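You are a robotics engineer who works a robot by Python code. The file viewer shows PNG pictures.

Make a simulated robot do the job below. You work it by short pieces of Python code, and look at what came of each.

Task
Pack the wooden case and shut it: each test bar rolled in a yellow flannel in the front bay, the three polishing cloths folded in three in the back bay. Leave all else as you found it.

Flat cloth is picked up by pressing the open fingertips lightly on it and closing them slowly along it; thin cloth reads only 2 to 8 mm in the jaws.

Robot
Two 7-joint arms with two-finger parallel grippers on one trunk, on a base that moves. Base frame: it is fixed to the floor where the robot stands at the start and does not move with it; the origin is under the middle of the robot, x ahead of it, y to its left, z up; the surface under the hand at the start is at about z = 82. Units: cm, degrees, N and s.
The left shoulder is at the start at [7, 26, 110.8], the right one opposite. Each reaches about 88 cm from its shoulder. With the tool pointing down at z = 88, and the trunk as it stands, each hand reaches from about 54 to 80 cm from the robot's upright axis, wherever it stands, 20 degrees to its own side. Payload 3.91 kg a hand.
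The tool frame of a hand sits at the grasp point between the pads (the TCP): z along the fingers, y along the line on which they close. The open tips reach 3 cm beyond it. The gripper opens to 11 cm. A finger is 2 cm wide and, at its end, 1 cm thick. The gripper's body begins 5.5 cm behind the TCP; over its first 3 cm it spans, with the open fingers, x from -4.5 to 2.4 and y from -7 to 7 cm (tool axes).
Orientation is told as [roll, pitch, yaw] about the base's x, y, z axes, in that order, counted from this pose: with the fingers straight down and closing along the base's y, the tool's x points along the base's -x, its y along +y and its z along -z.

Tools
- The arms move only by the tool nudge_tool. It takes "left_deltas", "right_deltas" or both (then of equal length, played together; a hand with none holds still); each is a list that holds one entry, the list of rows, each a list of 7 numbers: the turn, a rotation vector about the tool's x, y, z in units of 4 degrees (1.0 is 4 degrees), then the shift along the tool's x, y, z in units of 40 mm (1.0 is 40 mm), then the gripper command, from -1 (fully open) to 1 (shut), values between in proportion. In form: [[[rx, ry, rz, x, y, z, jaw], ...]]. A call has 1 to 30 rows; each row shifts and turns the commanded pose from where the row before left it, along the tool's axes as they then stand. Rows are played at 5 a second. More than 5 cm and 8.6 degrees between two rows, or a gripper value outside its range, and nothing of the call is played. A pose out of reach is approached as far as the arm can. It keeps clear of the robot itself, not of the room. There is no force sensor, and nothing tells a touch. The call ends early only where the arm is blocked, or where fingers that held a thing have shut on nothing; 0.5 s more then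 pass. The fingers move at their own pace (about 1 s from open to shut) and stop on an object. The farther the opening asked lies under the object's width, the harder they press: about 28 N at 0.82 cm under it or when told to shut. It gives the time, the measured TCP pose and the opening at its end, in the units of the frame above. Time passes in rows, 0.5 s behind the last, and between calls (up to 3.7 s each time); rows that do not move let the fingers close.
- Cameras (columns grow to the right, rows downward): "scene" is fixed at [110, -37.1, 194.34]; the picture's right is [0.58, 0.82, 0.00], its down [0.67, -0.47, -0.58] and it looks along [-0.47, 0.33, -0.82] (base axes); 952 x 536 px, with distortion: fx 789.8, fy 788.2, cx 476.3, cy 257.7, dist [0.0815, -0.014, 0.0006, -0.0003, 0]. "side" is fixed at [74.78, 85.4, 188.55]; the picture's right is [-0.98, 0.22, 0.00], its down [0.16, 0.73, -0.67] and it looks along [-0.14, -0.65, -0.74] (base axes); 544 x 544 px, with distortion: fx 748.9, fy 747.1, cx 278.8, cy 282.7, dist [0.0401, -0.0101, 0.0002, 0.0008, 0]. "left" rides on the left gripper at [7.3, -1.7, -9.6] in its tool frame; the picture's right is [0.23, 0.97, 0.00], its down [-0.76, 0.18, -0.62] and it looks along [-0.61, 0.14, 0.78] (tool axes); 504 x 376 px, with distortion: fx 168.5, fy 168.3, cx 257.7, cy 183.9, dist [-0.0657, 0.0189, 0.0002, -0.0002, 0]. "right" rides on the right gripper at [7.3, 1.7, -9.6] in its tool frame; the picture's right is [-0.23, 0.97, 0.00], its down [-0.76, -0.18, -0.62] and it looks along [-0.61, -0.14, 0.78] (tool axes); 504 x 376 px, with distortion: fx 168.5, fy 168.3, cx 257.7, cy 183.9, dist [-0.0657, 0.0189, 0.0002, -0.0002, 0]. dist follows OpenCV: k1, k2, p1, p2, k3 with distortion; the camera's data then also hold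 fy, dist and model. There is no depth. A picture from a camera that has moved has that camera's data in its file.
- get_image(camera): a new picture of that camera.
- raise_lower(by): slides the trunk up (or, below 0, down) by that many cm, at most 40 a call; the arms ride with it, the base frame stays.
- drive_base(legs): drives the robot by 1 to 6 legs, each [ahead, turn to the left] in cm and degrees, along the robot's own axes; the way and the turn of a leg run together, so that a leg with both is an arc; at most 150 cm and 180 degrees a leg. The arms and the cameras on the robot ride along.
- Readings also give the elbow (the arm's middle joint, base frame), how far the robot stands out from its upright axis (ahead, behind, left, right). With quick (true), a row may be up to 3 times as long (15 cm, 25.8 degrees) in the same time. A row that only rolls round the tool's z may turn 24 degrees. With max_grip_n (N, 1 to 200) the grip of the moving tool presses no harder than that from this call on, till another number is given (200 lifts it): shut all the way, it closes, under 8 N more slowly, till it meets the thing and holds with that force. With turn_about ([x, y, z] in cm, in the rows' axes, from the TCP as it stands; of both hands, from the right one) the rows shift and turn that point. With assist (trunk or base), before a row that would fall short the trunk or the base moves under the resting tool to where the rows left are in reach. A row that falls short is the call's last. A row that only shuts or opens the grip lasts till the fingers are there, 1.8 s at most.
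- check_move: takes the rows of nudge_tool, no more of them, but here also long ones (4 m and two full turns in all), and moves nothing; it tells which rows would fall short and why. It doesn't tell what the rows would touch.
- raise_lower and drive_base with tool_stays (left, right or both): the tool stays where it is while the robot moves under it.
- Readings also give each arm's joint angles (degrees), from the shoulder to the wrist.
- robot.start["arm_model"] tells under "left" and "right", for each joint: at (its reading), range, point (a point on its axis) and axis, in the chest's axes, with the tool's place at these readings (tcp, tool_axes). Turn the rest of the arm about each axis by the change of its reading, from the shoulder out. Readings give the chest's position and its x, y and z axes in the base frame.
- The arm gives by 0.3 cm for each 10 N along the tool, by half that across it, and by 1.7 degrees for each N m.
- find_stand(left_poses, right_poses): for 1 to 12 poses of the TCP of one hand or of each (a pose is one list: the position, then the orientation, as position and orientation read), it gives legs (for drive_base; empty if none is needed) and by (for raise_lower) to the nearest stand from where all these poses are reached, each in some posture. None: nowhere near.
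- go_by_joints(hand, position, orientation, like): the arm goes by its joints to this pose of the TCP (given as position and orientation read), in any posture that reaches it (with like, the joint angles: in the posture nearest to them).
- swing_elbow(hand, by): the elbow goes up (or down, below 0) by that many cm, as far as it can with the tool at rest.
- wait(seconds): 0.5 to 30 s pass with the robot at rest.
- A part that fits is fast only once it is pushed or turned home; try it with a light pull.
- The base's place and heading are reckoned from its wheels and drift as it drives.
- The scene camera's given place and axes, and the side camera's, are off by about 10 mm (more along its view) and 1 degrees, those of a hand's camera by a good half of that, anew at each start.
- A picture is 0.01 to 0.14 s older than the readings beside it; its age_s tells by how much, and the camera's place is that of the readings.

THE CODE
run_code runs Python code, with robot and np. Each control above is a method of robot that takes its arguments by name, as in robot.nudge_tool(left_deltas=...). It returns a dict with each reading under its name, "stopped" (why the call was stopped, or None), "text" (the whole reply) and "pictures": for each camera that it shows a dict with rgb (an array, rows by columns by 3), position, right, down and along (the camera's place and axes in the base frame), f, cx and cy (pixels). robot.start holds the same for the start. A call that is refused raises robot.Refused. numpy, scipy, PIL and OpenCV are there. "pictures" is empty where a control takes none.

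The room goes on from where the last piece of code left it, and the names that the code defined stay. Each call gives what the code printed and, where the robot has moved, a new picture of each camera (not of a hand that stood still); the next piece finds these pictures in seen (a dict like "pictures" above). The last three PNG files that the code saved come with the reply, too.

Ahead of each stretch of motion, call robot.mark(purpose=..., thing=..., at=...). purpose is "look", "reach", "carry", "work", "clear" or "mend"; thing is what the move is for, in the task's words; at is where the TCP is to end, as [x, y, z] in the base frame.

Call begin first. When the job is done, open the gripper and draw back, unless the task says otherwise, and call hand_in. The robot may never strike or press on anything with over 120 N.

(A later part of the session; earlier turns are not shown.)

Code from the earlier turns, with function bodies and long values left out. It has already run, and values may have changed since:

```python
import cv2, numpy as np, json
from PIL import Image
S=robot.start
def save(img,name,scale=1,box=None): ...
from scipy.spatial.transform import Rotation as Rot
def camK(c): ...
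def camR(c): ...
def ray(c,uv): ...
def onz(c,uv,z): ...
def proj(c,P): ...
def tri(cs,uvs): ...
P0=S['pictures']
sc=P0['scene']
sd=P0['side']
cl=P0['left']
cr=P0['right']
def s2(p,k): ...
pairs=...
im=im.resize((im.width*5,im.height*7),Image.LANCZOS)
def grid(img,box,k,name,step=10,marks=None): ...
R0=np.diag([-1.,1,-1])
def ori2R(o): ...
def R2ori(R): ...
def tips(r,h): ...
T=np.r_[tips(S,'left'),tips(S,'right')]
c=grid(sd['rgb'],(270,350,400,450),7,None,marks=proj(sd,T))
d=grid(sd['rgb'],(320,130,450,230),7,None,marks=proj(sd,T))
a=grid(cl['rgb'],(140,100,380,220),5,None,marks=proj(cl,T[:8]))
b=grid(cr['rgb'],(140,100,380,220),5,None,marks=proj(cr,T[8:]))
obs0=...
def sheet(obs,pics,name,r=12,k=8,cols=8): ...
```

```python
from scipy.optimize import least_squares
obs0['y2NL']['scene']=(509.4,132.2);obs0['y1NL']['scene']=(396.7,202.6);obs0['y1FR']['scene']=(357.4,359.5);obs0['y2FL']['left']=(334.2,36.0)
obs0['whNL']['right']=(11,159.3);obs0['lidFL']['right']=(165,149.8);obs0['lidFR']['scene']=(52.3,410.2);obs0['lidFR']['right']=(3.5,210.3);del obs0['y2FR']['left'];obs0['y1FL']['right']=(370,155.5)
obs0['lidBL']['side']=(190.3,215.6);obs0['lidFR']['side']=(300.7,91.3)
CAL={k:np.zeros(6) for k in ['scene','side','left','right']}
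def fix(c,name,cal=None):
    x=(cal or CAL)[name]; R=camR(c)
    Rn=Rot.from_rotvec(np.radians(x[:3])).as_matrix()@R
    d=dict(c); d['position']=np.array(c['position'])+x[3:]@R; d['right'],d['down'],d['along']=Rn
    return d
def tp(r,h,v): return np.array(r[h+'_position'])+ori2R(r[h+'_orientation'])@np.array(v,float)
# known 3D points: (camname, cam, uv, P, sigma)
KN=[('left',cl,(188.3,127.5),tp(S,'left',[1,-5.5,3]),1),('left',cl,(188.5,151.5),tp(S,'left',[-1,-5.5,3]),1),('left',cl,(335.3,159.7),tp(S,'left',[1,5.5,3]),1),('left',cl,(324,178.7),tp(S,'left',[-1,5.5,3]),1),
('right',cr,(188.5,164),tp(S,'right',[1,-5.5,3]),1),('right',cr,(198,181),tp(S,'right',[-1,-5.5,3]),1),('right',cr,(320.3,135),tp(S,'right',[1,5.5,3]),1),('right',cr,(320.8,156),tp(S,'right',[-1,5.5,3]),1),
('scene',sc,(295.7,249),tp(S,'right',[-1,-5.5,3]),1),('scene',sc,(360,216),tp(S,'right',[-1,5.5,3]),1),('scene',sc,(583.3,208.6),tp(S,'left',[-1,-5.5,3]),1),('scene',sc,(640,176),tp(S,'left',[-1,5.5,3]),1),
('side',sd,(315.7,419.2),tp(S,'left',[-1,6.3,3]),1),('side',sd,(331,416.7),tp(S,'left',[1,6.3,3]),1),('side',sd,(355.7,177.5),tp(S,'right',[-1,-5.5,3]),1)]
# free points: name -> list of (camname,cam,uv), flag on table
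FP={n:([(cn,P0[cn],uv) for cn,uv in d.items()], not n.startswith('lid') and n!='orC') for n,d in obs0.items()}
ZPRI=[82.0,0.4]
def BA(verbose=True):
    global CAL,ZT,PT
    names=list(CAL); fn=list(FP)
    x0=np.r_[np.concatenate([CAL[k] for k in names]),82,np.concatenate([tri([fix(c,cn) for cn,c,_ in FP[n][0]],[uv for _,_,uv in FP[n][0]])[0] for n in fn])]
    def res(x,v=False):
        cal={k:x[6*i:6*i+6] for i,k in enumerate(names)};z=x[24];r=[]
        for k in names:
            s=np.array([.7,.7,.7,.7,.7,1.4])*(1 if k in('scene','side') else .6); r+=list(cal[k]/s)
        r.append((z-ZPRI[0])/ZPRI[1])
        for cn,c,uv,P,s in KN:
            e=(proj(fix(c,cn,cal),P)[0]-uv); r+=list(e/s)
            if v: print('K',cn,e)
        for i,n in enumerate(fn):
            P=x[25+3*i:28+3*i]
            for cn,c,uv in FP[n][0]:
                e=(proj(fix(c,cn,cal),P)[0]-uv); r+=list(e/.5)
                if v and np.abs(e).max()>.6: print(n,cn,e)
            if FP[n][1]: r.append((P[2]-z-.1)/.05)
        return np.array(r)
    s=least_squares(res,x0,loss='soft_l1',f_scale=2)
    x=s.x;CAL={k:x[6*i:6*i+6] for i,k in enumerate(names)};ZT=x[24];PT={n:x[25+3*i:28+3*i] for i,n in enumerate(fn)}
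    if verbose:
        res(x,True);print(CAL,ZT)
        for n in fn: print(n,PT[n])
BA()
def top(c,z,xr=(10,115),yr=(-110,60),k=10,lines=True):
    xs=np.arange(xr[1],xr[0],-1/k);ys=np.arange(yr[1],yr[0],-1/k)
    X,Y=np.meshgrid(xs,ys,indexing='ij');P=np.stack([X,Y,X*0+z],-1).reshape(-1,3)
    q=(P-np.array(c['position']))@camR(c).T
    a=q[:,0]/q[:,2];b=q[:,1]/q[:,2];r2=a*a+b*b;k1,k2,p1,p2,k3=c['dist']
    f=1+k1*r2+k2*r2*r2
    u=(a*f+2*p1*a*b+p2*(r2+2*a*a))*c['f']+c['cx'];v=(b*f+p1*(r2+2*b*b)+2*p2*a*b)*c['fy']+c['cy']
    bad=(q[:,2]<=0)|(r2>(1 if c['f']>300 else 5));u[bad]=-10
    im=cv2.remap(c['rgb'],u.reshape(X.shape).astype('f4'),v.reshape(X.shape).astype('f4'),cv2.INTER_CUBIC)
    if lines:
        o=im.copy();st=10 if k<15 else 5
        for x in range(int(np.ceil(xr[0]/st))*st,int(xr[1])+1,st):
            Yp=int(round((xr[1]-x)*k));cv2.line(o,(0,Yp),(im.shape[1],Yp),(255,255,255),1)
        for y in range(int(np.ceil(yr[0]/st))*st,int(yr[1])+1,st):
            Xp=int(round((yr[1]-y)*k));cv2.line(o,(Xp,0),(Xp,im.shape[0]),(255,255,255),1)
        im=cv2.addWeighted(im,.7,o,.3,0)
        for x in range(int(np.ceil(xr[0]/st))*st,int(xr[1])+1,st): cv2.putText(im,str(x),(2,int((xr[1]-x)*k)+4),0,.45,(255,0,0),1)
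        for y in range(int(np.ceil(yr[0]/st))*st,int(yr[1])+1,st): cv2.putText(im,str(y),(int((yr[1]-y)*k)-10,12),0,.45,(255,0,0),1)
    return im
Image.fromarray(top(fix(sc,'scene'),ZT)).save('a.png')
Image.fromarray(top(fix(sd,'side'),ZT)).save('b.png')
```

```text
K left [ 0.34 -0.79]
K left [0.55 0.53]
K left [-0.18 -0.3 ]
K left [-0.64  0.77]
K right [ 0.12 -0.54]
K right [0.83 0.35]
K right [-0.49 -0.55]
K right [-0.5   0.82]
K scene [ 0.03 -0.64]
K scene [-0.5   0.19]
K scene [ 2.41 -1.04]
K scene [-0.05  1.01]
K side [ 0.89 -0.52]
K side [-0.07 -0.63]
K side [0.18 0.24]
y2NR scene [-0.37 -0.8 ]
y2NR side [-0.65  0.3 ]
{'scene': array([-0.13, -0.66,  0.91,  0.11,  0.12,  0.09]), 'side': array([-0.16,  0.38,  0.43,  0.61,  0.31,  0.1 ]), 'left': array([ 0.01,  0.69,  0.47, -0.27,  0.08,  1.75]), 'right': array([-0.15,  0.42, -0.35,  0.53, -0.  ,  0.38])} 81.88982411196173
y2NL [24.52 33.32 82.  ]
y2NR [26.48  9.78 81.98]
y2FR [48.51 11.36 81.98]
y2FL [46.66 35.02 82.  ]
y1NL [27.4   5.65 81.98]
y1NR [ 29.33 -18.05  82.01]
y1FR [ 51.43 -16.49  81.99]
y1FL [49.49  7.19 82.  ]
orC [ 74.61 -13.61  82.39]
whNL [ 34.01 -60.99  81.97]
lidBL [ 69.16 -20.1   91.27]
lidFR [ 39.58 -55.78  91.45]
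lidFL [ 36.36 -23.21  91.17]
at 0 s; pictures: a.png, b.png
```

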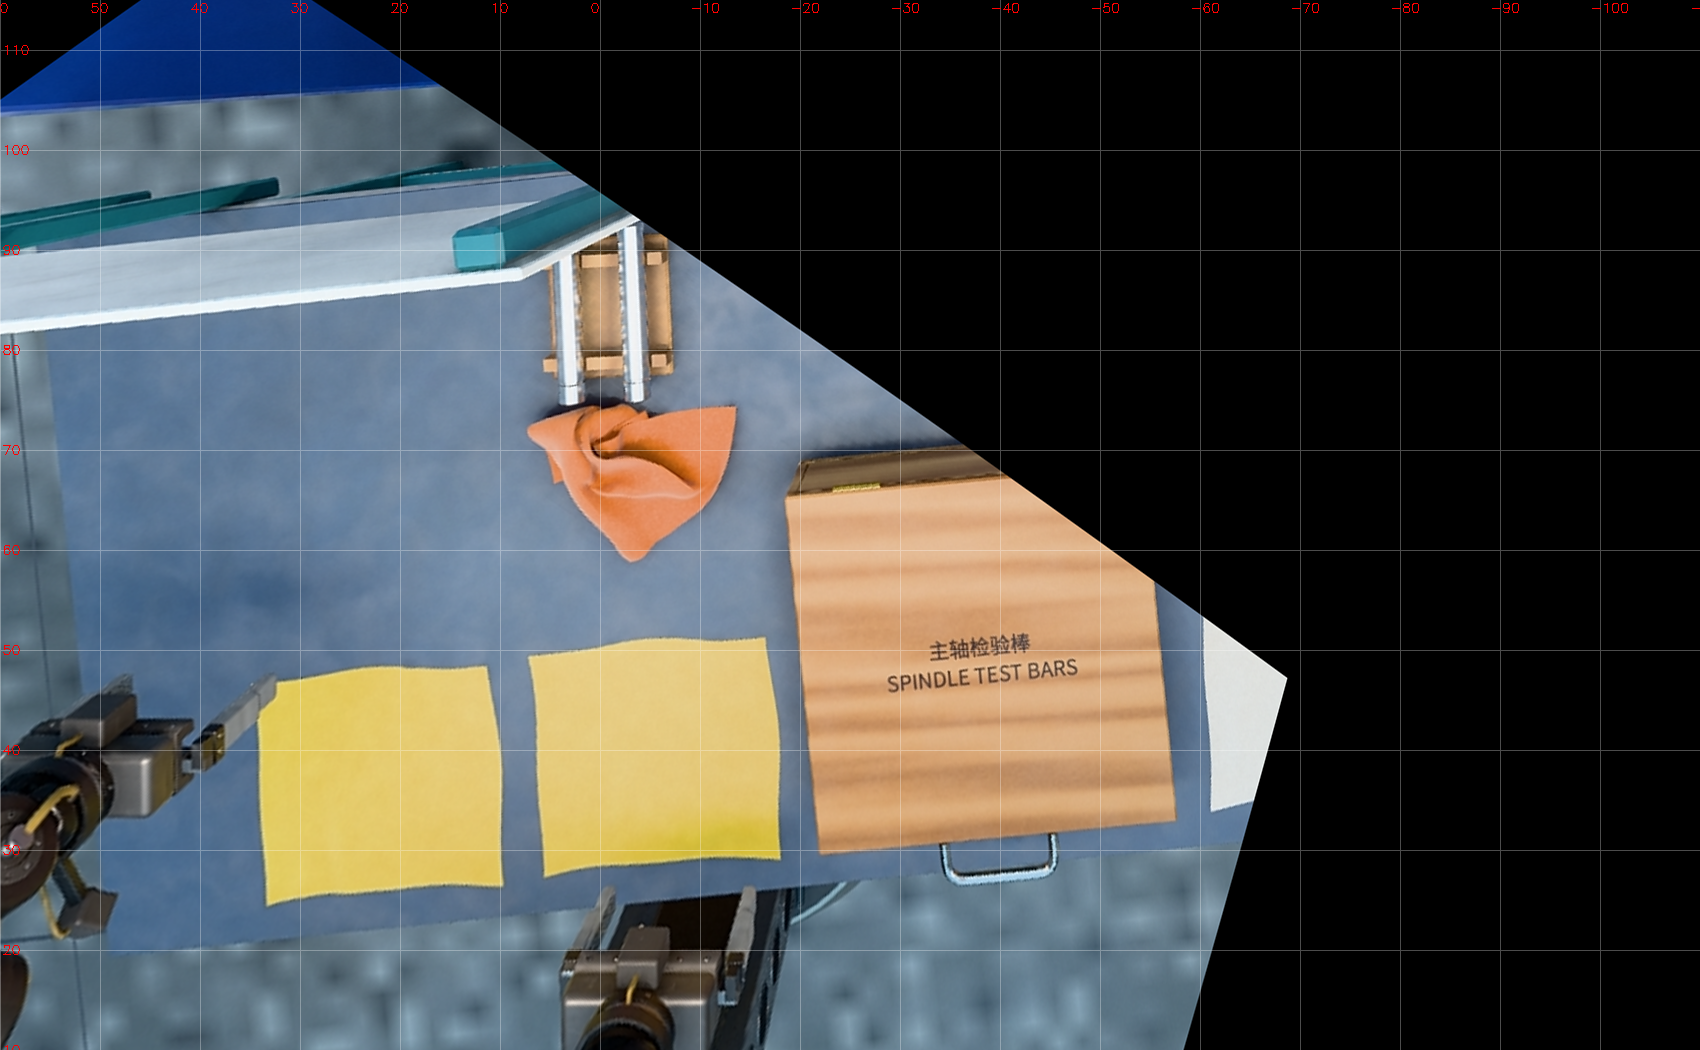

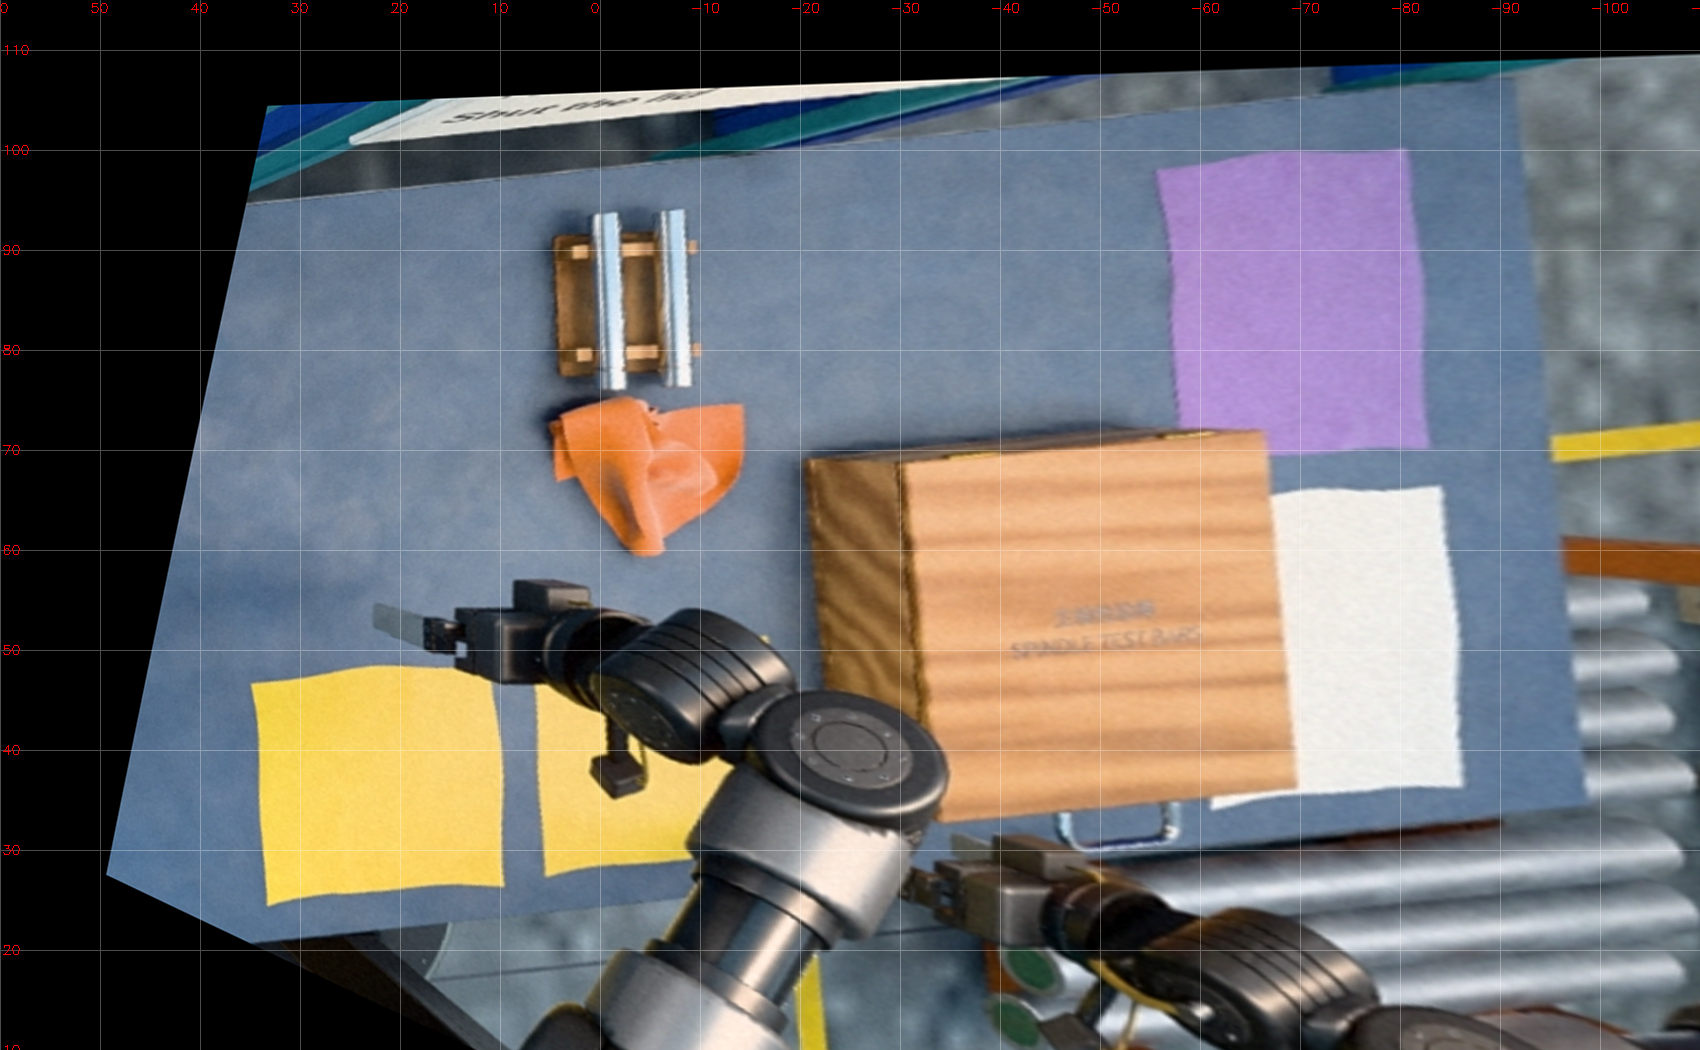

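```python
fsc,fsd,fcl,fcr=fix(sc,'scene'),fix(sd,'side'),fix(cl,'left'),fix(cr,'right')
def onplane(c,uv,p0,n):
    d=ray(c,uv);p=np.array(c['position']);return p+d*(((np.array(p0)-p)@n)/(d@n))[:,None]
n=np.array([np.cos(np.radians(5.6)),np.sin(np.radians(5.6)),0])
for off in (0,3):
    p0=np.array([98.3+off,0,0])
    print('board',onplane(fsc,[(622,455),(952,165),(589,536)],p0,n),onplane(fsd,[(27,487),(13,433),(0,315),(0,200)],p0,n))
a=grid(sc['rgb'],(110,295,210,375),8,None)
b=grid(sd['rgb'],(290,95,390,175),8,None)
c=grid(cr['rgb'],(15,135,115,215),8,None)
d=grid(sc['rgb'],(310,420,410,500),8,None)
Image.fromarray(np.vstack([np.hstack([a,b]),np.hstack([c,d])])).save('a.png')
a=grid(sc['rgb'],(420,340,630,536),6,'b.png')
b=grid(sd['rgb'],(55,255,275,385),7,'c.png')
```

```text
board [[ 99.99 -17.25 144.67]
 [ 96.16  21.84 144.84]
 [ 99.95 -16.83 126.12]] [[ 94.41  39.64 107.38]
 [ 94.84  35.31 112.42]
 [ 96.5   18.33 114.03]
 [ 99.6  -13.28 106.66]]
board [[103.7  -24.51 162.86]
 [101.28   0.22 162.96]
 [103.68 -24.25 151.12]] [[ 98.28  30.82  91.89]
 [ 98.78  25.67  97.91]
 [100.77   5.44  99.82]
 [104.46 -32.22  91.04]]
at 0 s; pictures: a.png, b.png, c.png
```

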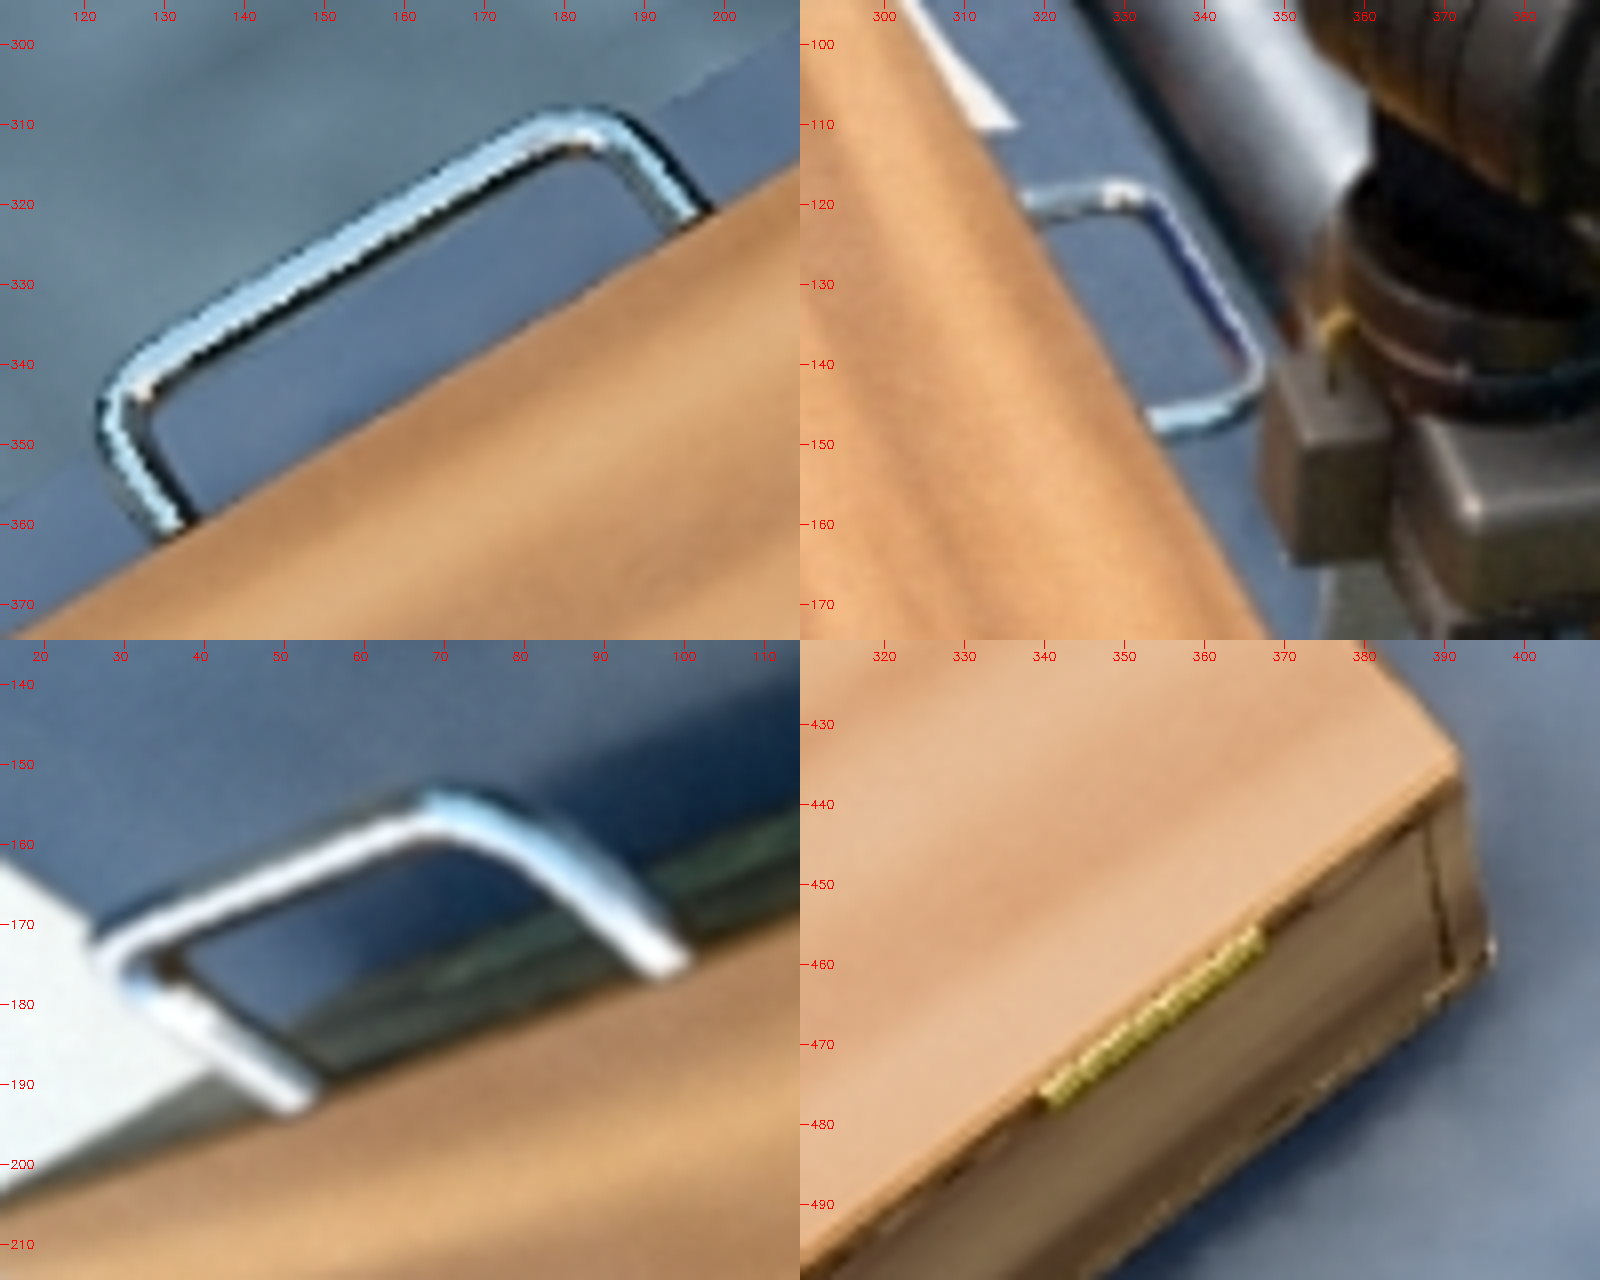

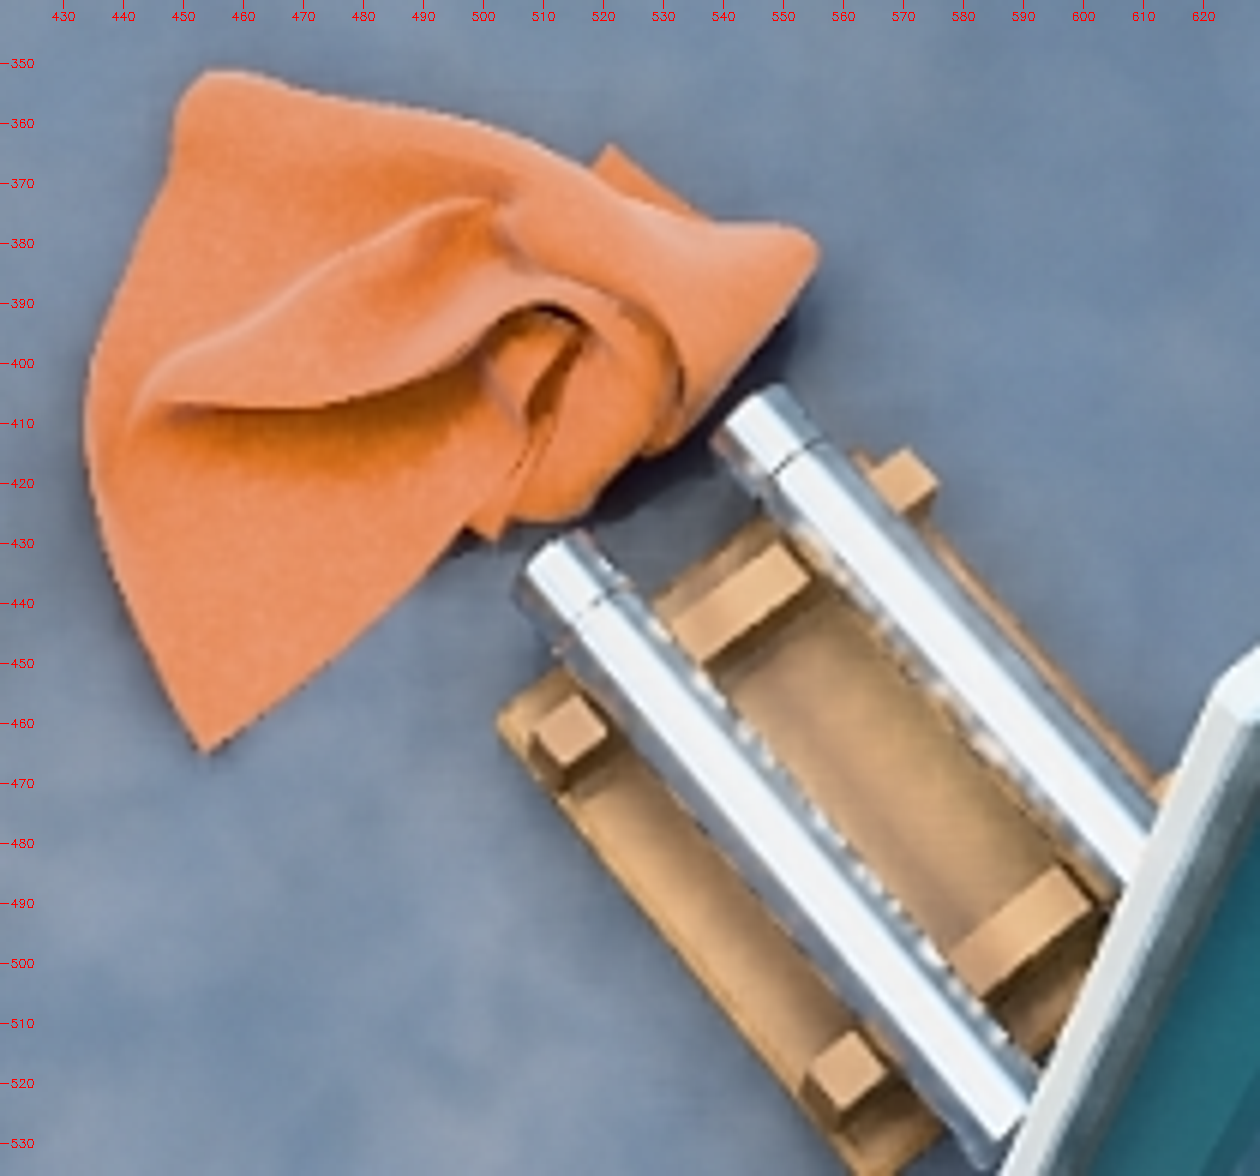

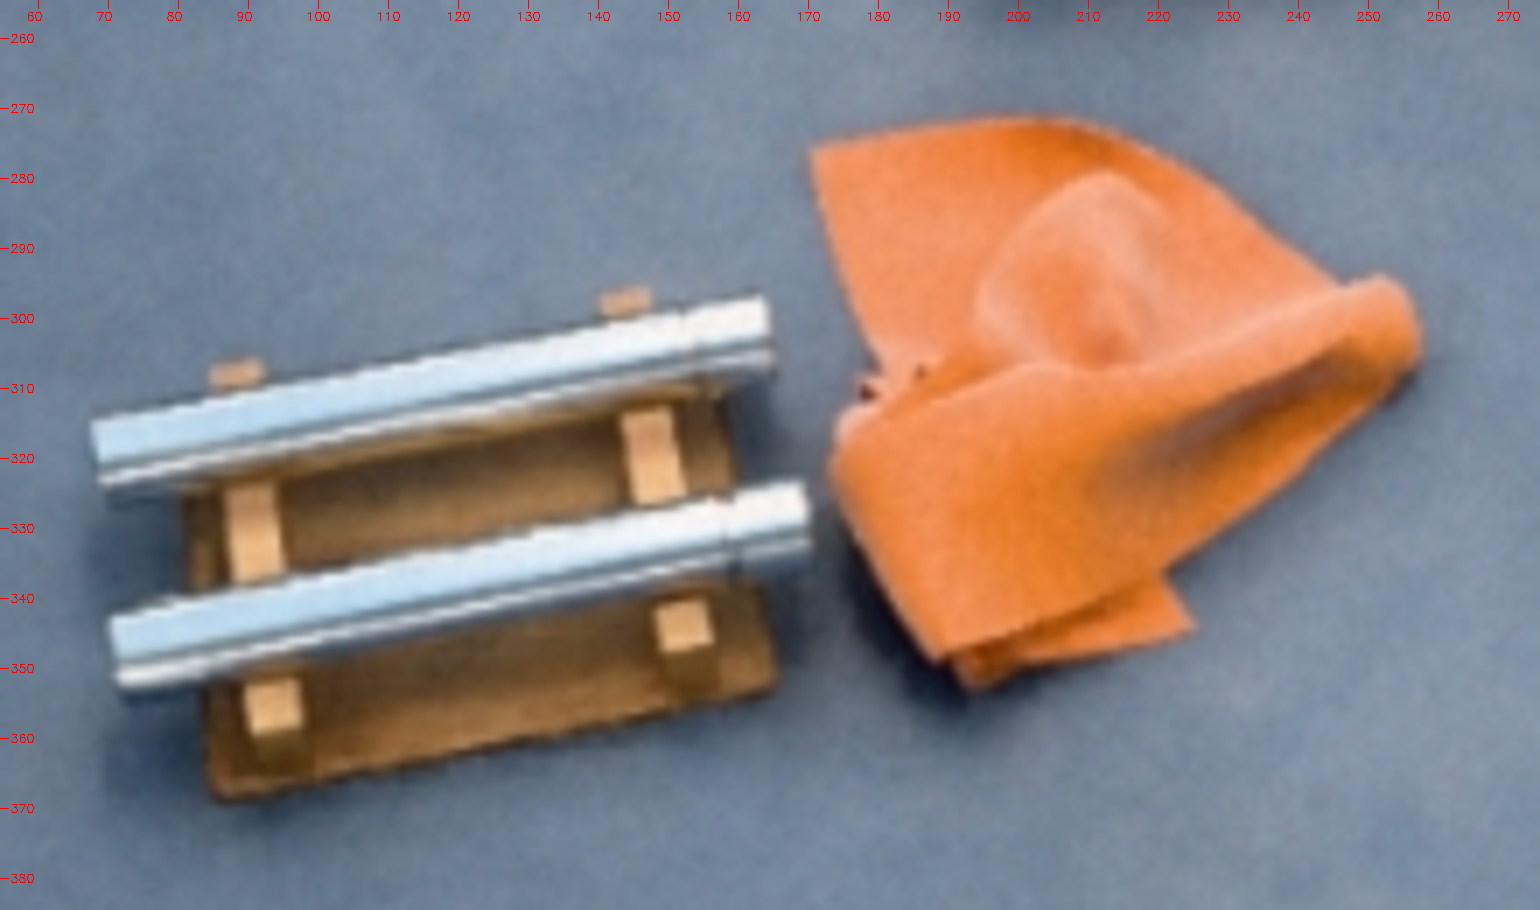

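```python
print('handle L root',*tri([fsc,fsd,fcr],[(196.5,321.5),(333.5,147.5),(98,174.5)]))
print('handle R root',*tri([fsc,fsd,fcr],[(132,361),(318,120),(52,191.5)]))
print('bar line scene',onz(fsc,[(132,339.5),(175,313)],90.8))
print('bar line side',onz(fsd,[(335,122.5),(344.5,137)],90.8))
print('bar line right',onz(fcr,[(35,170.5),(65,157)],90.8))
print('hinge',onz(fsc,[(340,477.5),(366.5,457)],90.4))
print('barA end',*tri([fsc,fsd],[(543,410),(169.5,330)]), 'barB end',*tri([fsc,fsd],[(511,435),(164.3,303.5)]))
print('barB far',*tri([fsc,fsd],[(588,529),(68.5,320.5)]), onz(fsd,[(71.3,349)],85.8))
print('peg',*tri([fsc,fsd],[(570.5,419),(152.3,343.5)]),*tri([fsc,fsd],[(514.5,461),(144,298)]))
print('conv',onz(fcr,[(5,62),(38,85),(56,104)],30),onz(fcr,[(5,62),(38,85),(56,104)],60),onz(fcr,[(38,0),(106,81)],0))
print('conv side',onz(fsd,[(403,148),(428,148)],30),onz(fsd,[(403,148),(428,148)],60),onz(fsd,[(434,215),(487,203),(447,85),(487,140),(415,160)],0))
AM=S['arm_model']
def fk(h,q,full=False):
    m=AM[h];R=np.eye(3);t=np.zeros(3);pts=[];axs=[]
    for i in range(7):
        p=R@np.array(m['point'][i])+t;a=R@np.array(m['axis'][i]);a=a/np.linalg.norm(a);pts.append(p);axs.append(a)
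        Ri=Rot.from_rotvec(a*np.radians(q[i]-m['at'][i])).as_matrix()
        R=Ri@R;t=Ri@(t-p)+p
    P=R@np.array(m['tcp'])+t;Rt=R@np.array(m['tool_axes']).T
    return (P,Rt,np.array(pts),np.array(axs)) if full else (P,Rt)
print(fk('left',S['left_joint angles']),fk('left',[0]*7,True),fk('right',[0]*7,True))
```

```text
handle L root [ 37.3  -34.52  91.38] [0.03 0.06 0.04]
handle R root [ 38.22 -44.52  91.29] [0.02 0.05 0.03]
bar line scene [[ 34.5  -43.26  90.8 ]
 [ 33.68 -36.47  90.8 ]]
bar line side [[ 34.62 -43.61  90.8 ]
 [ 33.95 -38.23  90.8 ]]
bar line right [[ 34.76 -43.65  90.8 ]
 [ 34.03 -37.4   90.8 ]]
hinge [[ 69.86 -28.69  90.4 ]
 [ 69.42 -24.4   90.4 ]]
barA end [76.04  1.53 84.95] [0.13 0.13] barB end [76.39 -4.76 84.92] [0.02 0.02]
barB far [93.21 -4.14 85.15] [0.16 0.16] [[92.91  2.94 85.8 ]]
peg [79.37  3.97 84.99] [0.02 0.02] [79.85 -6.72 85.06] [0.02 0.02]
conv [[   9.24 -106.69   30.  ]
 [  17.15 -103.48   30.  ]
 [  24.55 -103.72   30.  ]] [[ 17.02 -70.23  60.  ]
 [ 21.95 -68.23  60.  ]
 [ 26.57 -68.38  60.  ]] [[ -11.59 -102.07    0.  ]
 [  19.87  -98.31    0.  ]]
conv side [[  -8.93 -105.52   30.  ]
 [ -17.17 -103.75   30.  ]] [[  6.83 -69.27  60.  ]
 [  0.15 -67.84  60.  ]] [[ -23.41 -101.52    0.  ]
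 [ -44.87 -103.67    0.  ]
 [ -57.57 -180.42    0.  ]
 [ -59.57 -139.59    0.  ]
 [ -26.94 -133.47    0.  ]]
(array([57.05, 27.4 , -7.18]), array([[-1., -0., -0.],
       [-0.,  1., -0.],
       [ 0., -0., -1.]])) (array([  7.  ,  26.03, -87.8 ]), array([[-1.,  0.,  0.],
       [ 0.,  1.,  0.],
       [-0.,  0., -1.]]), array([[  6.98,  18.77,   0.01],
       [  6.98,  26.01,   0.01],
       [  6.98,  26.01, -11.34],
       [ 10.09,  26.02, -37.83],
       [  6.99,  26.03, -61.04],
       [  6.99,  26.03, -68.8 ],
       [  6.99,  26.03, -74.3 ]]), array([[ 0., -1., -0.],
       [ 1.,  0.,  0.],
       [-0., -0.,  1.],
       [ 0., -1., -0.],
       [ 1., -0.,  0.],
       [-0., -1., -0.],
       [-0., -0.,  1.]])) (array([  7.  , -26.01, -87.79]), array([[-1., -0.,  0.],
       [-0.,  1.,  0.],
       [-0.,  0., -1.]]), array([[  6.98, -18.78,   0.01],
       [  6.98, -26.02,   0.01],
       [  6.98, -26.02, -11.35],
       [ 10.09, -26.01, -37.83],
       [  7.  , -26.01, -61.04],
       [  7.  , -26.01, -68.79],
       [  7.  , -26.01, -74.29]]), array([[ 0., -1., -0.],
       [-1., -0., -0.],
       [ 0.,  0., -1.],
       [ 0., -1., -0.],
       [-1., -0., -0.],
       [ 0., -1., -0.],
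       [ 0.,  0., -1.]]))
at 0 s; pictures: none, as the robot has not moved
```

```python
from scipy.spatial.transform import Slerp
LAST=dict(S); GRIP={'left':-1.,'right':-1.}
def Rz(a): return Rot.from_euler('z',a,degrees=True).as_matrix()
def Ry(a): return Rot.from_euler('y',a,degrees=True).as_matrix()
def Rx(a): return Rot.from_euler('x',a,degrees=True).as_matrix()
def Rax(ax,a): ax=np.array(ax,float);return Rot.from_rotvec(ax/np.linalg.norm(ax)*np.radians(a)).as_matrix()
def TR(yaw=0,tilt=0,dirn=0):
    # fingers down, turned by yaw, then leaned so that the fingers point toward heading dirn by tilt degrees
    return Rax(Rz(dirn)@np.array([0,-1.,0]),tilt)@Rz(yaw)@R0
def gap2g(gap): return float(np.clip(1-2*gap/11.,-1,1))
def cur(h): return np.array(LAST[h+'_position'],float),ori2R(LAST[h+'_orientation'])
def chest(r=None):
    r=r or LAST; return np.array(r['chest position']),np.array(r['chest axes']).T
def mkchest(x,y,hd,z): return np.array([x,y,z],float),Rz(hd)
def ik(h,P,R,q0,ch,it=60,qref=None):
    c,C=ch;Pl=C.T@(np.array(P)-c);Rl=C.T@R;q=np.array(q0,float);rg=np.array(AM[h]['range'])
    mid=rg.mean(1);hw=(rg[:,1]-rg[:,0])/2
    for i in range(it):
        p,r,pts,ax=fk(h,q,True)
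        e=np.r_[Pl-p,20*Rot.from_matrix(Rl@r.T).as_rotvec()]
        J=np.r_[np.cross(ax,p-pts).T,20*ax.T]
        u=(q-mid)/hw; w=1/(1+ (np.abs(u)>.9)*0)
        Ji=J.T@np.linalg.inv(J@J.T+.5*np.eye(6))
        g=-(u**7)*.3/(hw/100) if i<it-8 else 0*u
        dq=Ji@e+(np.eye(7)-Ji@J)@g*.5
        m=np.abs(dq).max(); dq=dq*min(1,.3/m) if m>0 else dq
        q=np.clip(q+np.degrees(dq),rg[:,0]+1,rg[:,1]-1)
    p,r,pts,ax=fk(h,q,True)
    err=np.linalg.norm(Pl-p)+np.degrees(Rot.from_matrix(Rl@r.T).magnitude())/5
    return q,err,np.minimum(q-rg[:,0],rg[:,1]-q).min(),pts@C.T+c
def rows_from(p,R,seq):
    rows=[]
    for P,Rn,g in seq:
        rows.append([float(v) for v in np.r_[np.degrees(Rot.from_matrix(R.T@Rn).as_rotvec())/4,R.T@(np.array(P)-p)/4,g]]);p,R=np.array(P,float),Rn
    return rows
def nsteps(a,b,v=4.5,w=8.):
    return max(1,int(np.ceil(max(np.linalg.norm(np.array(b[0])-a[0])/v,np.degrees(Rot.from_matrix(a[1].T@b[1]).magnitude())/w)-1e-6)))
def seg(a,b,n=None,v=4.5,w=8.):
    n=n or nsteps(a,b,v,w);rv=Rot.from_matrix(a[1].T@b[1]).as_rotvec()
    return [(np.array(a[0])+(np.array(b[0])-a[0])*t,a[1]@Rot.from_rotvec(rv*t).as_matrix(),a[2]+(b[2]-a[2])*t) for t in np.arange(1,n+1)/n]
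def st(h): return (*cur(h),GRIP[h])
def path(a,*wps):
    # waypoints: (P,R,g[,n]); None keeps the last
    out=[]
    for w in wps:
        b=tuple(a[i] if w[i] is None else w[i] for i in range(3));b=(np.array(b[0],float),b[1],b[2])
        out+=seg(a,b,w[3] if len(w)>3 else None);a=b
    return out
def curve(a,*wps,v=4.3,w=7.8,n=None):
    # smooth path (quadratic B-spline-like corner rounding) through waypoints, evenly stepped
    pts=[a]
    for x in wps:
        b=tuple(pts[-1][i] if x[i] is None else x[i] for i in range(3));pts.append((np.array(b[0],float),b[1],b[2]))
    from scipy.interpolate import PchipInterpolator
    d=[max(np.linalg.norm(q[0]-p[0])/v,np.degrees(Rot.from_matrix(p[1].T@q[1]).magnitude())/w,1e-3) for p,q in zip(pts,pts[1:])]
    s=np.r_[0,np.cumsum(d)];f=PchipInterpolator(s,np.array([p[0] for p in pts]));sl=Slerp(s,Rot.from_matrix([p[1] for p in pts]))
    tt=np.linspace(0,s[-1],400);PP=f(tt);RR=sl(tt)
    dd=np.maximum(np.linalg.norm(np.diff(PP,axis=0),axis=1)/v,np.degrees((RR[:-1].inv()*RR[1:]).magnitude())/w)+1e-9;cs=np.r_[0,np.cumsum(dd)]
    n=n or int(np.ceil(cs[-1]));ts=np.clip(np.interp(np.arange(1,n+1)/n*cs[-1],cs,tt),0,s[-1])
    return [(f(t),sl(t).as_matrix(),float(np.interp(t,s,[p[2] for p in pts]))) for t in ts]
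def show(r):
    for h in('left','right'): print(h,r[h+'_position'],r[h+'_orientation'],'gap',r[h+'_finger_gap'],'q',r[h+'_joint angles'],'elb',r[h+'_elbow'])
    print('t',r['t'],'base',r['robot x, y, heading'],'chest',r['chest position'],'stopped',r['stopped'])
def upd(r):
    for k,v in r.items():
        if k!='pictures': LAST[k]=v
def pad(L,Rr):
    if L and Rr:
        n=max(len(L),len(Rr));L=L+[L[-1]]*(n-len(L));Rr=Rr+[Rr[-1]]*(n-len(Rr))
    return L,Rr
def check(L=None,Rr=None,frm=None):
    L,Rr=pad(L,Rr);kw={}
    for h,s in(('left',L),('right',Rr)):
        if s:
            k=int(np.ceil(len(s)/30));s=s[::-1][::k][::-1];kw[h+'_deltas']=[rows_from(*cur(h),s)]
    r=robot.check_move(**kw);print(r['text'][:900]);return r
HIST=[]
def go(L=None,Rr=None,quiet=False,**opt):
    L,Rr=pad(L,Rr);n=len(L or Rr);rows={h:rows_from(*cur(h),s) for h,s in(('left',L),('right',Rr)) if s}
    k=int(np.ceil(n/30));m=int(np.ceil(n/k))
    for i in range(0,n,m):
        r=robot.nudge_tool(**{h+'_deltas':[v[i:i+m]] for h,v in rows.items()},**opt);upd(r);HIST.append(r)
        for h,v in rows.items(): GRIP[h]=v[i:i+m][-1][6]
        if r['stopped']: print('STOPPED',r['text'][:700]);break
    if not quiet: show(r)
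    for h,s in(('left',L),('right',Rr)):
        if s: print(h,'miss',cur(h)[0]-s[-1][0],round(np.degrees(Rot.from_matrix(cur(h)[1].T@s[-1][1]).magnitude()),1))
    return r
# case frame
CA=5.5; cu=Rz(CA)@np.array([1.,0,0]); cv_=Rz(CA)@np.array([0,1.,0]); ez=np.array([0,0,1.])
HB=np.array([34.05,-39.87,91.2]); HINGE=np.array([70.65,-36.4,90.5])
def handle(a): return HINGE+Rax(cv_,a)@(HB-HINGE)
for zc in (110.8,120,128,136):
  for yaw in (CA-90,CA+90):
    q=S['right_joint angles'];out=[]
    for a,t in((0,10),(30,15),(60,30),(90,45),(105,55)):
        R=TR(yaw,t,CA);q,e,m,pts=ik('right',handle(a)-1.5*R[:,2],R,q,mkchest(0,0,0,zc));out.append((round(e,1),round(m)))
        if a in(0,105): out.append(np.round(q))
    print(zc,yaw,out)
```

```text
110.8 -84.5 [(np.float64(3.5), 1), array([ 141.,   71., -130.,  143.,  -78.,    7., -112.]), (np.float64(0.0), 2), (np.float64(0.0), 8), (np.float64(0.0), 21), (np.float64(0.0), 20), array([ 130.,   23., -123.,   44.,  -49.,   20., -152.])]
110.8 95.5 [(np.float64(27.1), 1), array([ 125.,   71., -109.,  143.,  -83.,   12., -171.]), (np.float64(26.4), 1), (np.float64(56.2), 1), (np.float64(77.1), 1), (np.float64(83.8), 1), array([ 169.,  -22., -146.,  107.,   54.,   77., -171.])]
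120 -84.5 [(np.float64(1.2), 1), array([ 114.,   72., -124.,  143.,  -73.,  -13., -117.]), (np.float64(0.0), 5), (np.float64(0.0), 10), (np.float64(0.0), 23), (np.float64(0.0), 22), array([ 123.,   32., -116.,   61.,  -46.,    4., -150.])]
120 95.5 [(np.float64(26.6), 1), array([  98.,   75., -102.,  143.,  -81.,  -12., -171.]), (np.float64(25.8), 1), (np.float64(39.6), 1), (np.float64(55.0), 1), (np.float64(66.6), 1), array([ 162.,   -7., -146.,   96.,    3.,   37., -171.])]
128 -84.5 [(np.float64(0.0), 7), array([  87.,   73., -112.,  137.,  -67.,  -27., -126.]), (np.float64(0.0), 3), (np.float64(0.0), 12), (np.float64(0.0), 26), (np.float64(0.0), 23), array([ 116.,   37., -114.,   69.,  -41.,   -5., -149.])]
128 95.5 [(np.float64(27.0), 1), array([  79.,   73., -102.,  137.,  -71.,  -27., -171.]), (np.float64(26.0), 1), (np.float64(26.6), 1), (np.float64(56.0), 1), (np.float64(65.8), 1), array([ 157.,   -7., -146.,  103.,   -0.,   26., -171.])]
136 -84.5 [(np.float64(0.0), 18), array([  65.,   70., -103.,  126.,  -55.,  -34., -140.]), (np.float64(0.0), 5), (np.float64(0.0), 15), (np.float64(0.0), 28), (np.float64(0.0), 22), array([ 108.,   39., -114.,   73.,  -34.,  -11., -150.])]
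136 95.5 [(np.float64(29.6), 1), array([  81.,   68., -126.,  127.,  -46.,  -35., -171.]), (np.float64(25.5), 1), (np.float64(26.8), 1), (np.float64(57.5), 1), (np.float64(66.6), 1), array([ 151.,   -7., -146.,  104.,   -1.,   21., -171.])]
at 0 s; pictures: none, as the robot has not moved
```

```python
def mat(r): return Rot.from_rotvec(r).as_matrix()
def fk(h,q,full=False):
    m=_AM[h];R=np.eye(3);t=np.zeros(3);pts=np.zeros((7,3));axs=np.zeros((7,3))
    d=np.radians(np.array(q)-m['at']);s=np.sin(d);c=np.cos(d)
    for i in range(7):
        p0=m['point'][i];pts[i]=R@p0+t;axs[i]=R@m['axis'][i]
        Ri=np.eye(3)+s[i]*m['K'][i]+(1-c[i])*m['K2'][i]
        t=t+R@(p0-Ri@p0);R=R@Ri
    P=R@m['tcp']+t;Rt=R@m['T']
    return (P,Rt,pts,axs) if full else (P,Rt)
_AM={}
for h in AM:
    m={k:np.array(v,float) for k,v in AM[h].items()};m['axis']/=np.linalg.norm(m['axis'],axis=1,keepdims=True)
    m['K']=np.array([[[0,-a[2],a[1]],[a[2],0,-a[0]],[-a[1],a[0],0]] for a in m['axis']]);m['K2']=m['K']@m['K'];m['T']=Rot.from_matrix(m['tool_axes'].T).as_matrix();_AM[h]=m
def ikw(h,P,R,ch,q0=None):
    # solve with the last joint free, then wrap it
    q0=np.array(q0 if q0 is not None else S[h+'_joint angles'],float)
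    rg=AM[h]['range'];old=rg[6];rg[6]=[-900,900]
    try: q,e,m,pts=ik(h,P,R,q0,ch,it=50)
    finally: rg[6]=old
    q[6]=(q[6]+180)%360-180
    return q,e,m,pts
def rep(name,h,P,R,ch):
    q,e,m,pts=ikw(h,P,R,ch);print(f'{name:14s}{h:6s} err {e:4.1f} margin {m:3.0f}',np.round(q).astype(int),'elbow',np.round(pts[3]),'wrist',np.round(pts[4]))
for zc in(128,135):
    print('z',zc)
    ch=mkchest(0,0,32,zc)
    for nm,P in(('barA',(84.5,1.9,86.5)),('barB',(84.8,-4.5,86.5))):
        for t in(20,35): R=TR(2,t,2);rep(nm+str(t),'right',np.array(P)-1.5*R[:,2],R,ch)
    for nm,P in(('put2',(32,21.5,85)),('put1',(34.5,-6,85))):
        for yaw in(-85,95): R=TR(yaw,30,yaw);rep(nm+' '+str(yaw),'right',P,R,ch)
    rep('flap2','right',(27.5,14,85),TR(5),ch);rep('flap2','left',(26.5,30,85),TR(5),ch)
    rep('flap2e','right',(38,14,88),TR(5,-20,5),ch);rep('flap2e','left',(37,30,88),TR(5,-20,5),ch)
    ch=mkchest(0,0,-10,zc)
    rep('flap1','right',(30,-14,85),TR(5),ch);rep('flap1','left',(29,2,85),TR(5),ch)
    rep('bay','right',(45,-39,86),TR(-85),ch)
print(onplane(fsc,[(232,165),(405,92),(402,12),(188,42)],[13,0,0],np.array([1.,0,0])))
print(tri([fsc,fsd],[(232,165),(476,180)]),tri([fsc,fsd],[(188,42),(508,60)]))
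```

```text
z 128
barA20        right  err  0.0 margin  29 [  79   23 -108   32  -55   -1  134] elbow [ 56. -10. 120.] wrist [ 75.   1. 113.]
barA35        right  err  0.0 margin  39 [  77   33 -103   57  -45  -27  140] elbow [ 57. -17. 120.] wrist [ 71.  -1. 111.]
barB20        right  err  0.0 margin  30 [  79   34 -105   43  -54   -5  133] elbow [ 57. -17. 121.] wrist [ 76.  -5. 113.]
barB35        right  err  0.0 margin  41 [  76   42 -102   64  -43  -27  137] elbow [ 57. -23. 120.] wrist [ 71.  -7. 110.]
put2 -85      right  err  5.5 margin   1 [  81  -22 -129   64  -82   22  -64] elbow [ 39.  13. 121.] wrist [ 33.  32. 108.]
put2 95       right  err  0.0 margin  30 [  64   17 -102  114  -48  -43  104] elbow [ 52.  -8. 111.] wrist [ 38.  11. 107.]
put1 -85      right  err  0.0 margin  11 [  84    3 -136  125  -71   -6  -33] elbow [ 51.   1. 122.] wrist [ 34.   8. 108.]
put1 95       right  err  0.0 margin   6 [ 34  67 -89 138 -25 -41  57] elbow [ 46. -42. 113.] wrist [ 40. -20. 105.]
flap2         right  err  0.0 margin  17 [  82   -6 -121  116  -66  -20 -123] elbow [ 48.   7. 121.] wrist [ 29.  16. 111.]
flap2         left   err  0.0 margin  21 [  83   12 -120  114  -63  -18  162] elbow [ 21.  50. 122.] wrist [ 29.  31. 111.]
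flap2e        right  err  0.0 margin  24 [  84   16 -113  102  -60    8 -158] elbow [ 55.  -5. 123.] wrist [ 46.  14. 113.]
flap2e        left   err  0.0 margin  16 [  90   -6 -126   73  -68   26  142] elbow [ 27.  40. 126.] wrist [ 44.  28. 113.]
flap1         right  err  0.0 margin  19 [  82    4 -122  121  -65  -23 -170] elbow [ 39. -33. 121.] wrist [ 33. -13. 111.]
flap1         left   err  0.0 margin  18 [  82   -2 -124  125  -66  -26 -131] elbow [ 47.  14. 121.] wrist [ 31.  -0. 111.]
bay           right  err  0.0 margin  21 [  84   38 -114   93  -63   -6 -140] elbow [ 30. -53. 123.] wrist [ 46. -40. 113.]
z 135
barA20        right  err  0.0 margin   4 [  72   13 -143   16  -35   25  157] elbow [ 53.  -6. 121.] wrist [ 72.   3. 111.]
barA35        right  err  0.0 margin  42 [  69   28 -104   44  -36  -23  135] elbow [ 55. -14. 122.] wrist [ 70.  -1. 110.]
barB20        right  err  0.0 margin  23 [  71   26 -108   25  -46    3  129] elbow [ 55. -13. 123.] wrist [ 75.  -5. 113.]
barB35        right  err  0.0 margin  44 [  68   37 -103   53  -34  -24  132] elbow [ 55. -20. 122.] wrist [ 71.  -7. 110.]
put2 -85      right  err  9.1 margin   1 [  68  -22 -133   46  -83   17  -74] elbow [ 37.  12. 120.] wrist [ 36.  31. 107.]
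put2 95       right  err  0.0 margin  40 [  55   18 -103  104  -34  -43   85] elbow [ 50. -10. 113.] wrist [ 38.   9. 106.]
put1 -85      right  err  0.0 margin  10 [  73    5 -137  112  -72  -11  -42] elbow [ 50.  -0. 122.] wrist [ 34.   8. 107.]
put1 95       right  err  0.0 margin  18 [ 25  62 -87 126 -14 -36  44] elbow [ 44. -41. 117.] wrist [ 39. -21. 105.]
flap2         right  err  0.0 margin  17 [  70   -3 -120  105  -67  -27 -135] elbow [ 47.   4. 121.] wrist [ 30.  17. 111.]
flap2         left   err  0.0 margin  21 [  72   14 -117  103  -63  -24  151] elbow [ 19.  50. 122.] wrist [ 29.  32. 111.]
flap2e        right  err  0.0 margin  24 [  74   15 -112   92  -60    3 -166] elbow [ 53.  -5. 124.] wrist [ 47.  15. 113.]
flap2e        left   err  0.0 margin  14 [  79   -9 -126   59  -69   21  134] elbow [ 27.  38. 126.] wrist [ 44.  29. 113.]
flap1         right  err  0.0 margin  19 [  70    7 -121  110  -65  -29  177] elbow [ 37. -35. 121.] wrist [ 34. -14. 111.]
flap1         left   err  0.0 margin  18 [  69    2 -123  113  -66  -32 -144] elbow [ 45.  17. 120.] wrist [ 33.  -0. 111.]
bay           right  err  0.0 margin  24 [  73   36 -109   83  -60  -10 -148] elbow [ 29. -52. 125.] wrist [ 46. -40. 113.]
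[[ 13.   -17.19  92.98]
 [ 13.    17.06  92.02]
 [ 13.    17.65 109.44]
 [ 13.   -17.23 118.72]]
(array([ 13.16, -17.16,  92.87]), array([0.19, 0.19])) (array([ 13.07, -17.26, 118.83]), array([0.04, 0.04]))
at 0 s; pictures: none, as the robot has not moved
```

```python
Rh=TR(CA-90,10,CA); PH=HB-1.0*Rh[:,2]
pre=PH-6*Rh[:,2]
robot.mark(purpose='reach',thing='handle of the wooden case',at=[float(v) for v in pre])
r=robot.raise_lower(by=20,tool_stays='right');upd(r);show(r)
Rs=curve(st('right'),((33.5,-28,100),TR(-45,5,CA),gap2g(6)),(pre,Rh,gap2g(3.0)))
Ls=curve(st('left'),((60,18,131),TR(0,80,-5),-1))
print(len(Rs),len(Ls))
check(Ls,Rs);
```

```text
left [57.14, 27.4, 123.5] [0.0, 0.0, 0.0] gap 11.0 q [129.6, 24.7, -126.9, 86.5, -74.5, 36.4, 145.1] elb [35.5, 39.6, 151.9]
right [36.81, -11.95, 100.28] [0.0, -0.1, 0.2] gap 11.0 q [97.1, 14.7, -109.4, 130.4, -72.2, -6.0, -156.6] elb [44.2, -32.8, 134.4]
t 3.4 base [-0.33, -0.11, -0.0] chest [0.03, 0.01, 130.8] stopped None
11 11
left hand would fall short: row 8, 9, 10, 11 (row 8: joint 5, 7 at its end (1 is at the shoulder); short by 1.2 cm and 7.0 degrees; another posture of the arm reaches the last pose; with assist the robot looks for a place from which the rows are in reach)
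right hand would fall short: row 5, 6 (row 5: joint 3, 4 at its end (1 is at the shoulder); short by 1.5 cm and 4.0 degrees; another posture of the arm reaches the last pose; with assist the robot looks for a place from which the rows are in reach)
at 3 s; pictures: scene, left, side
```

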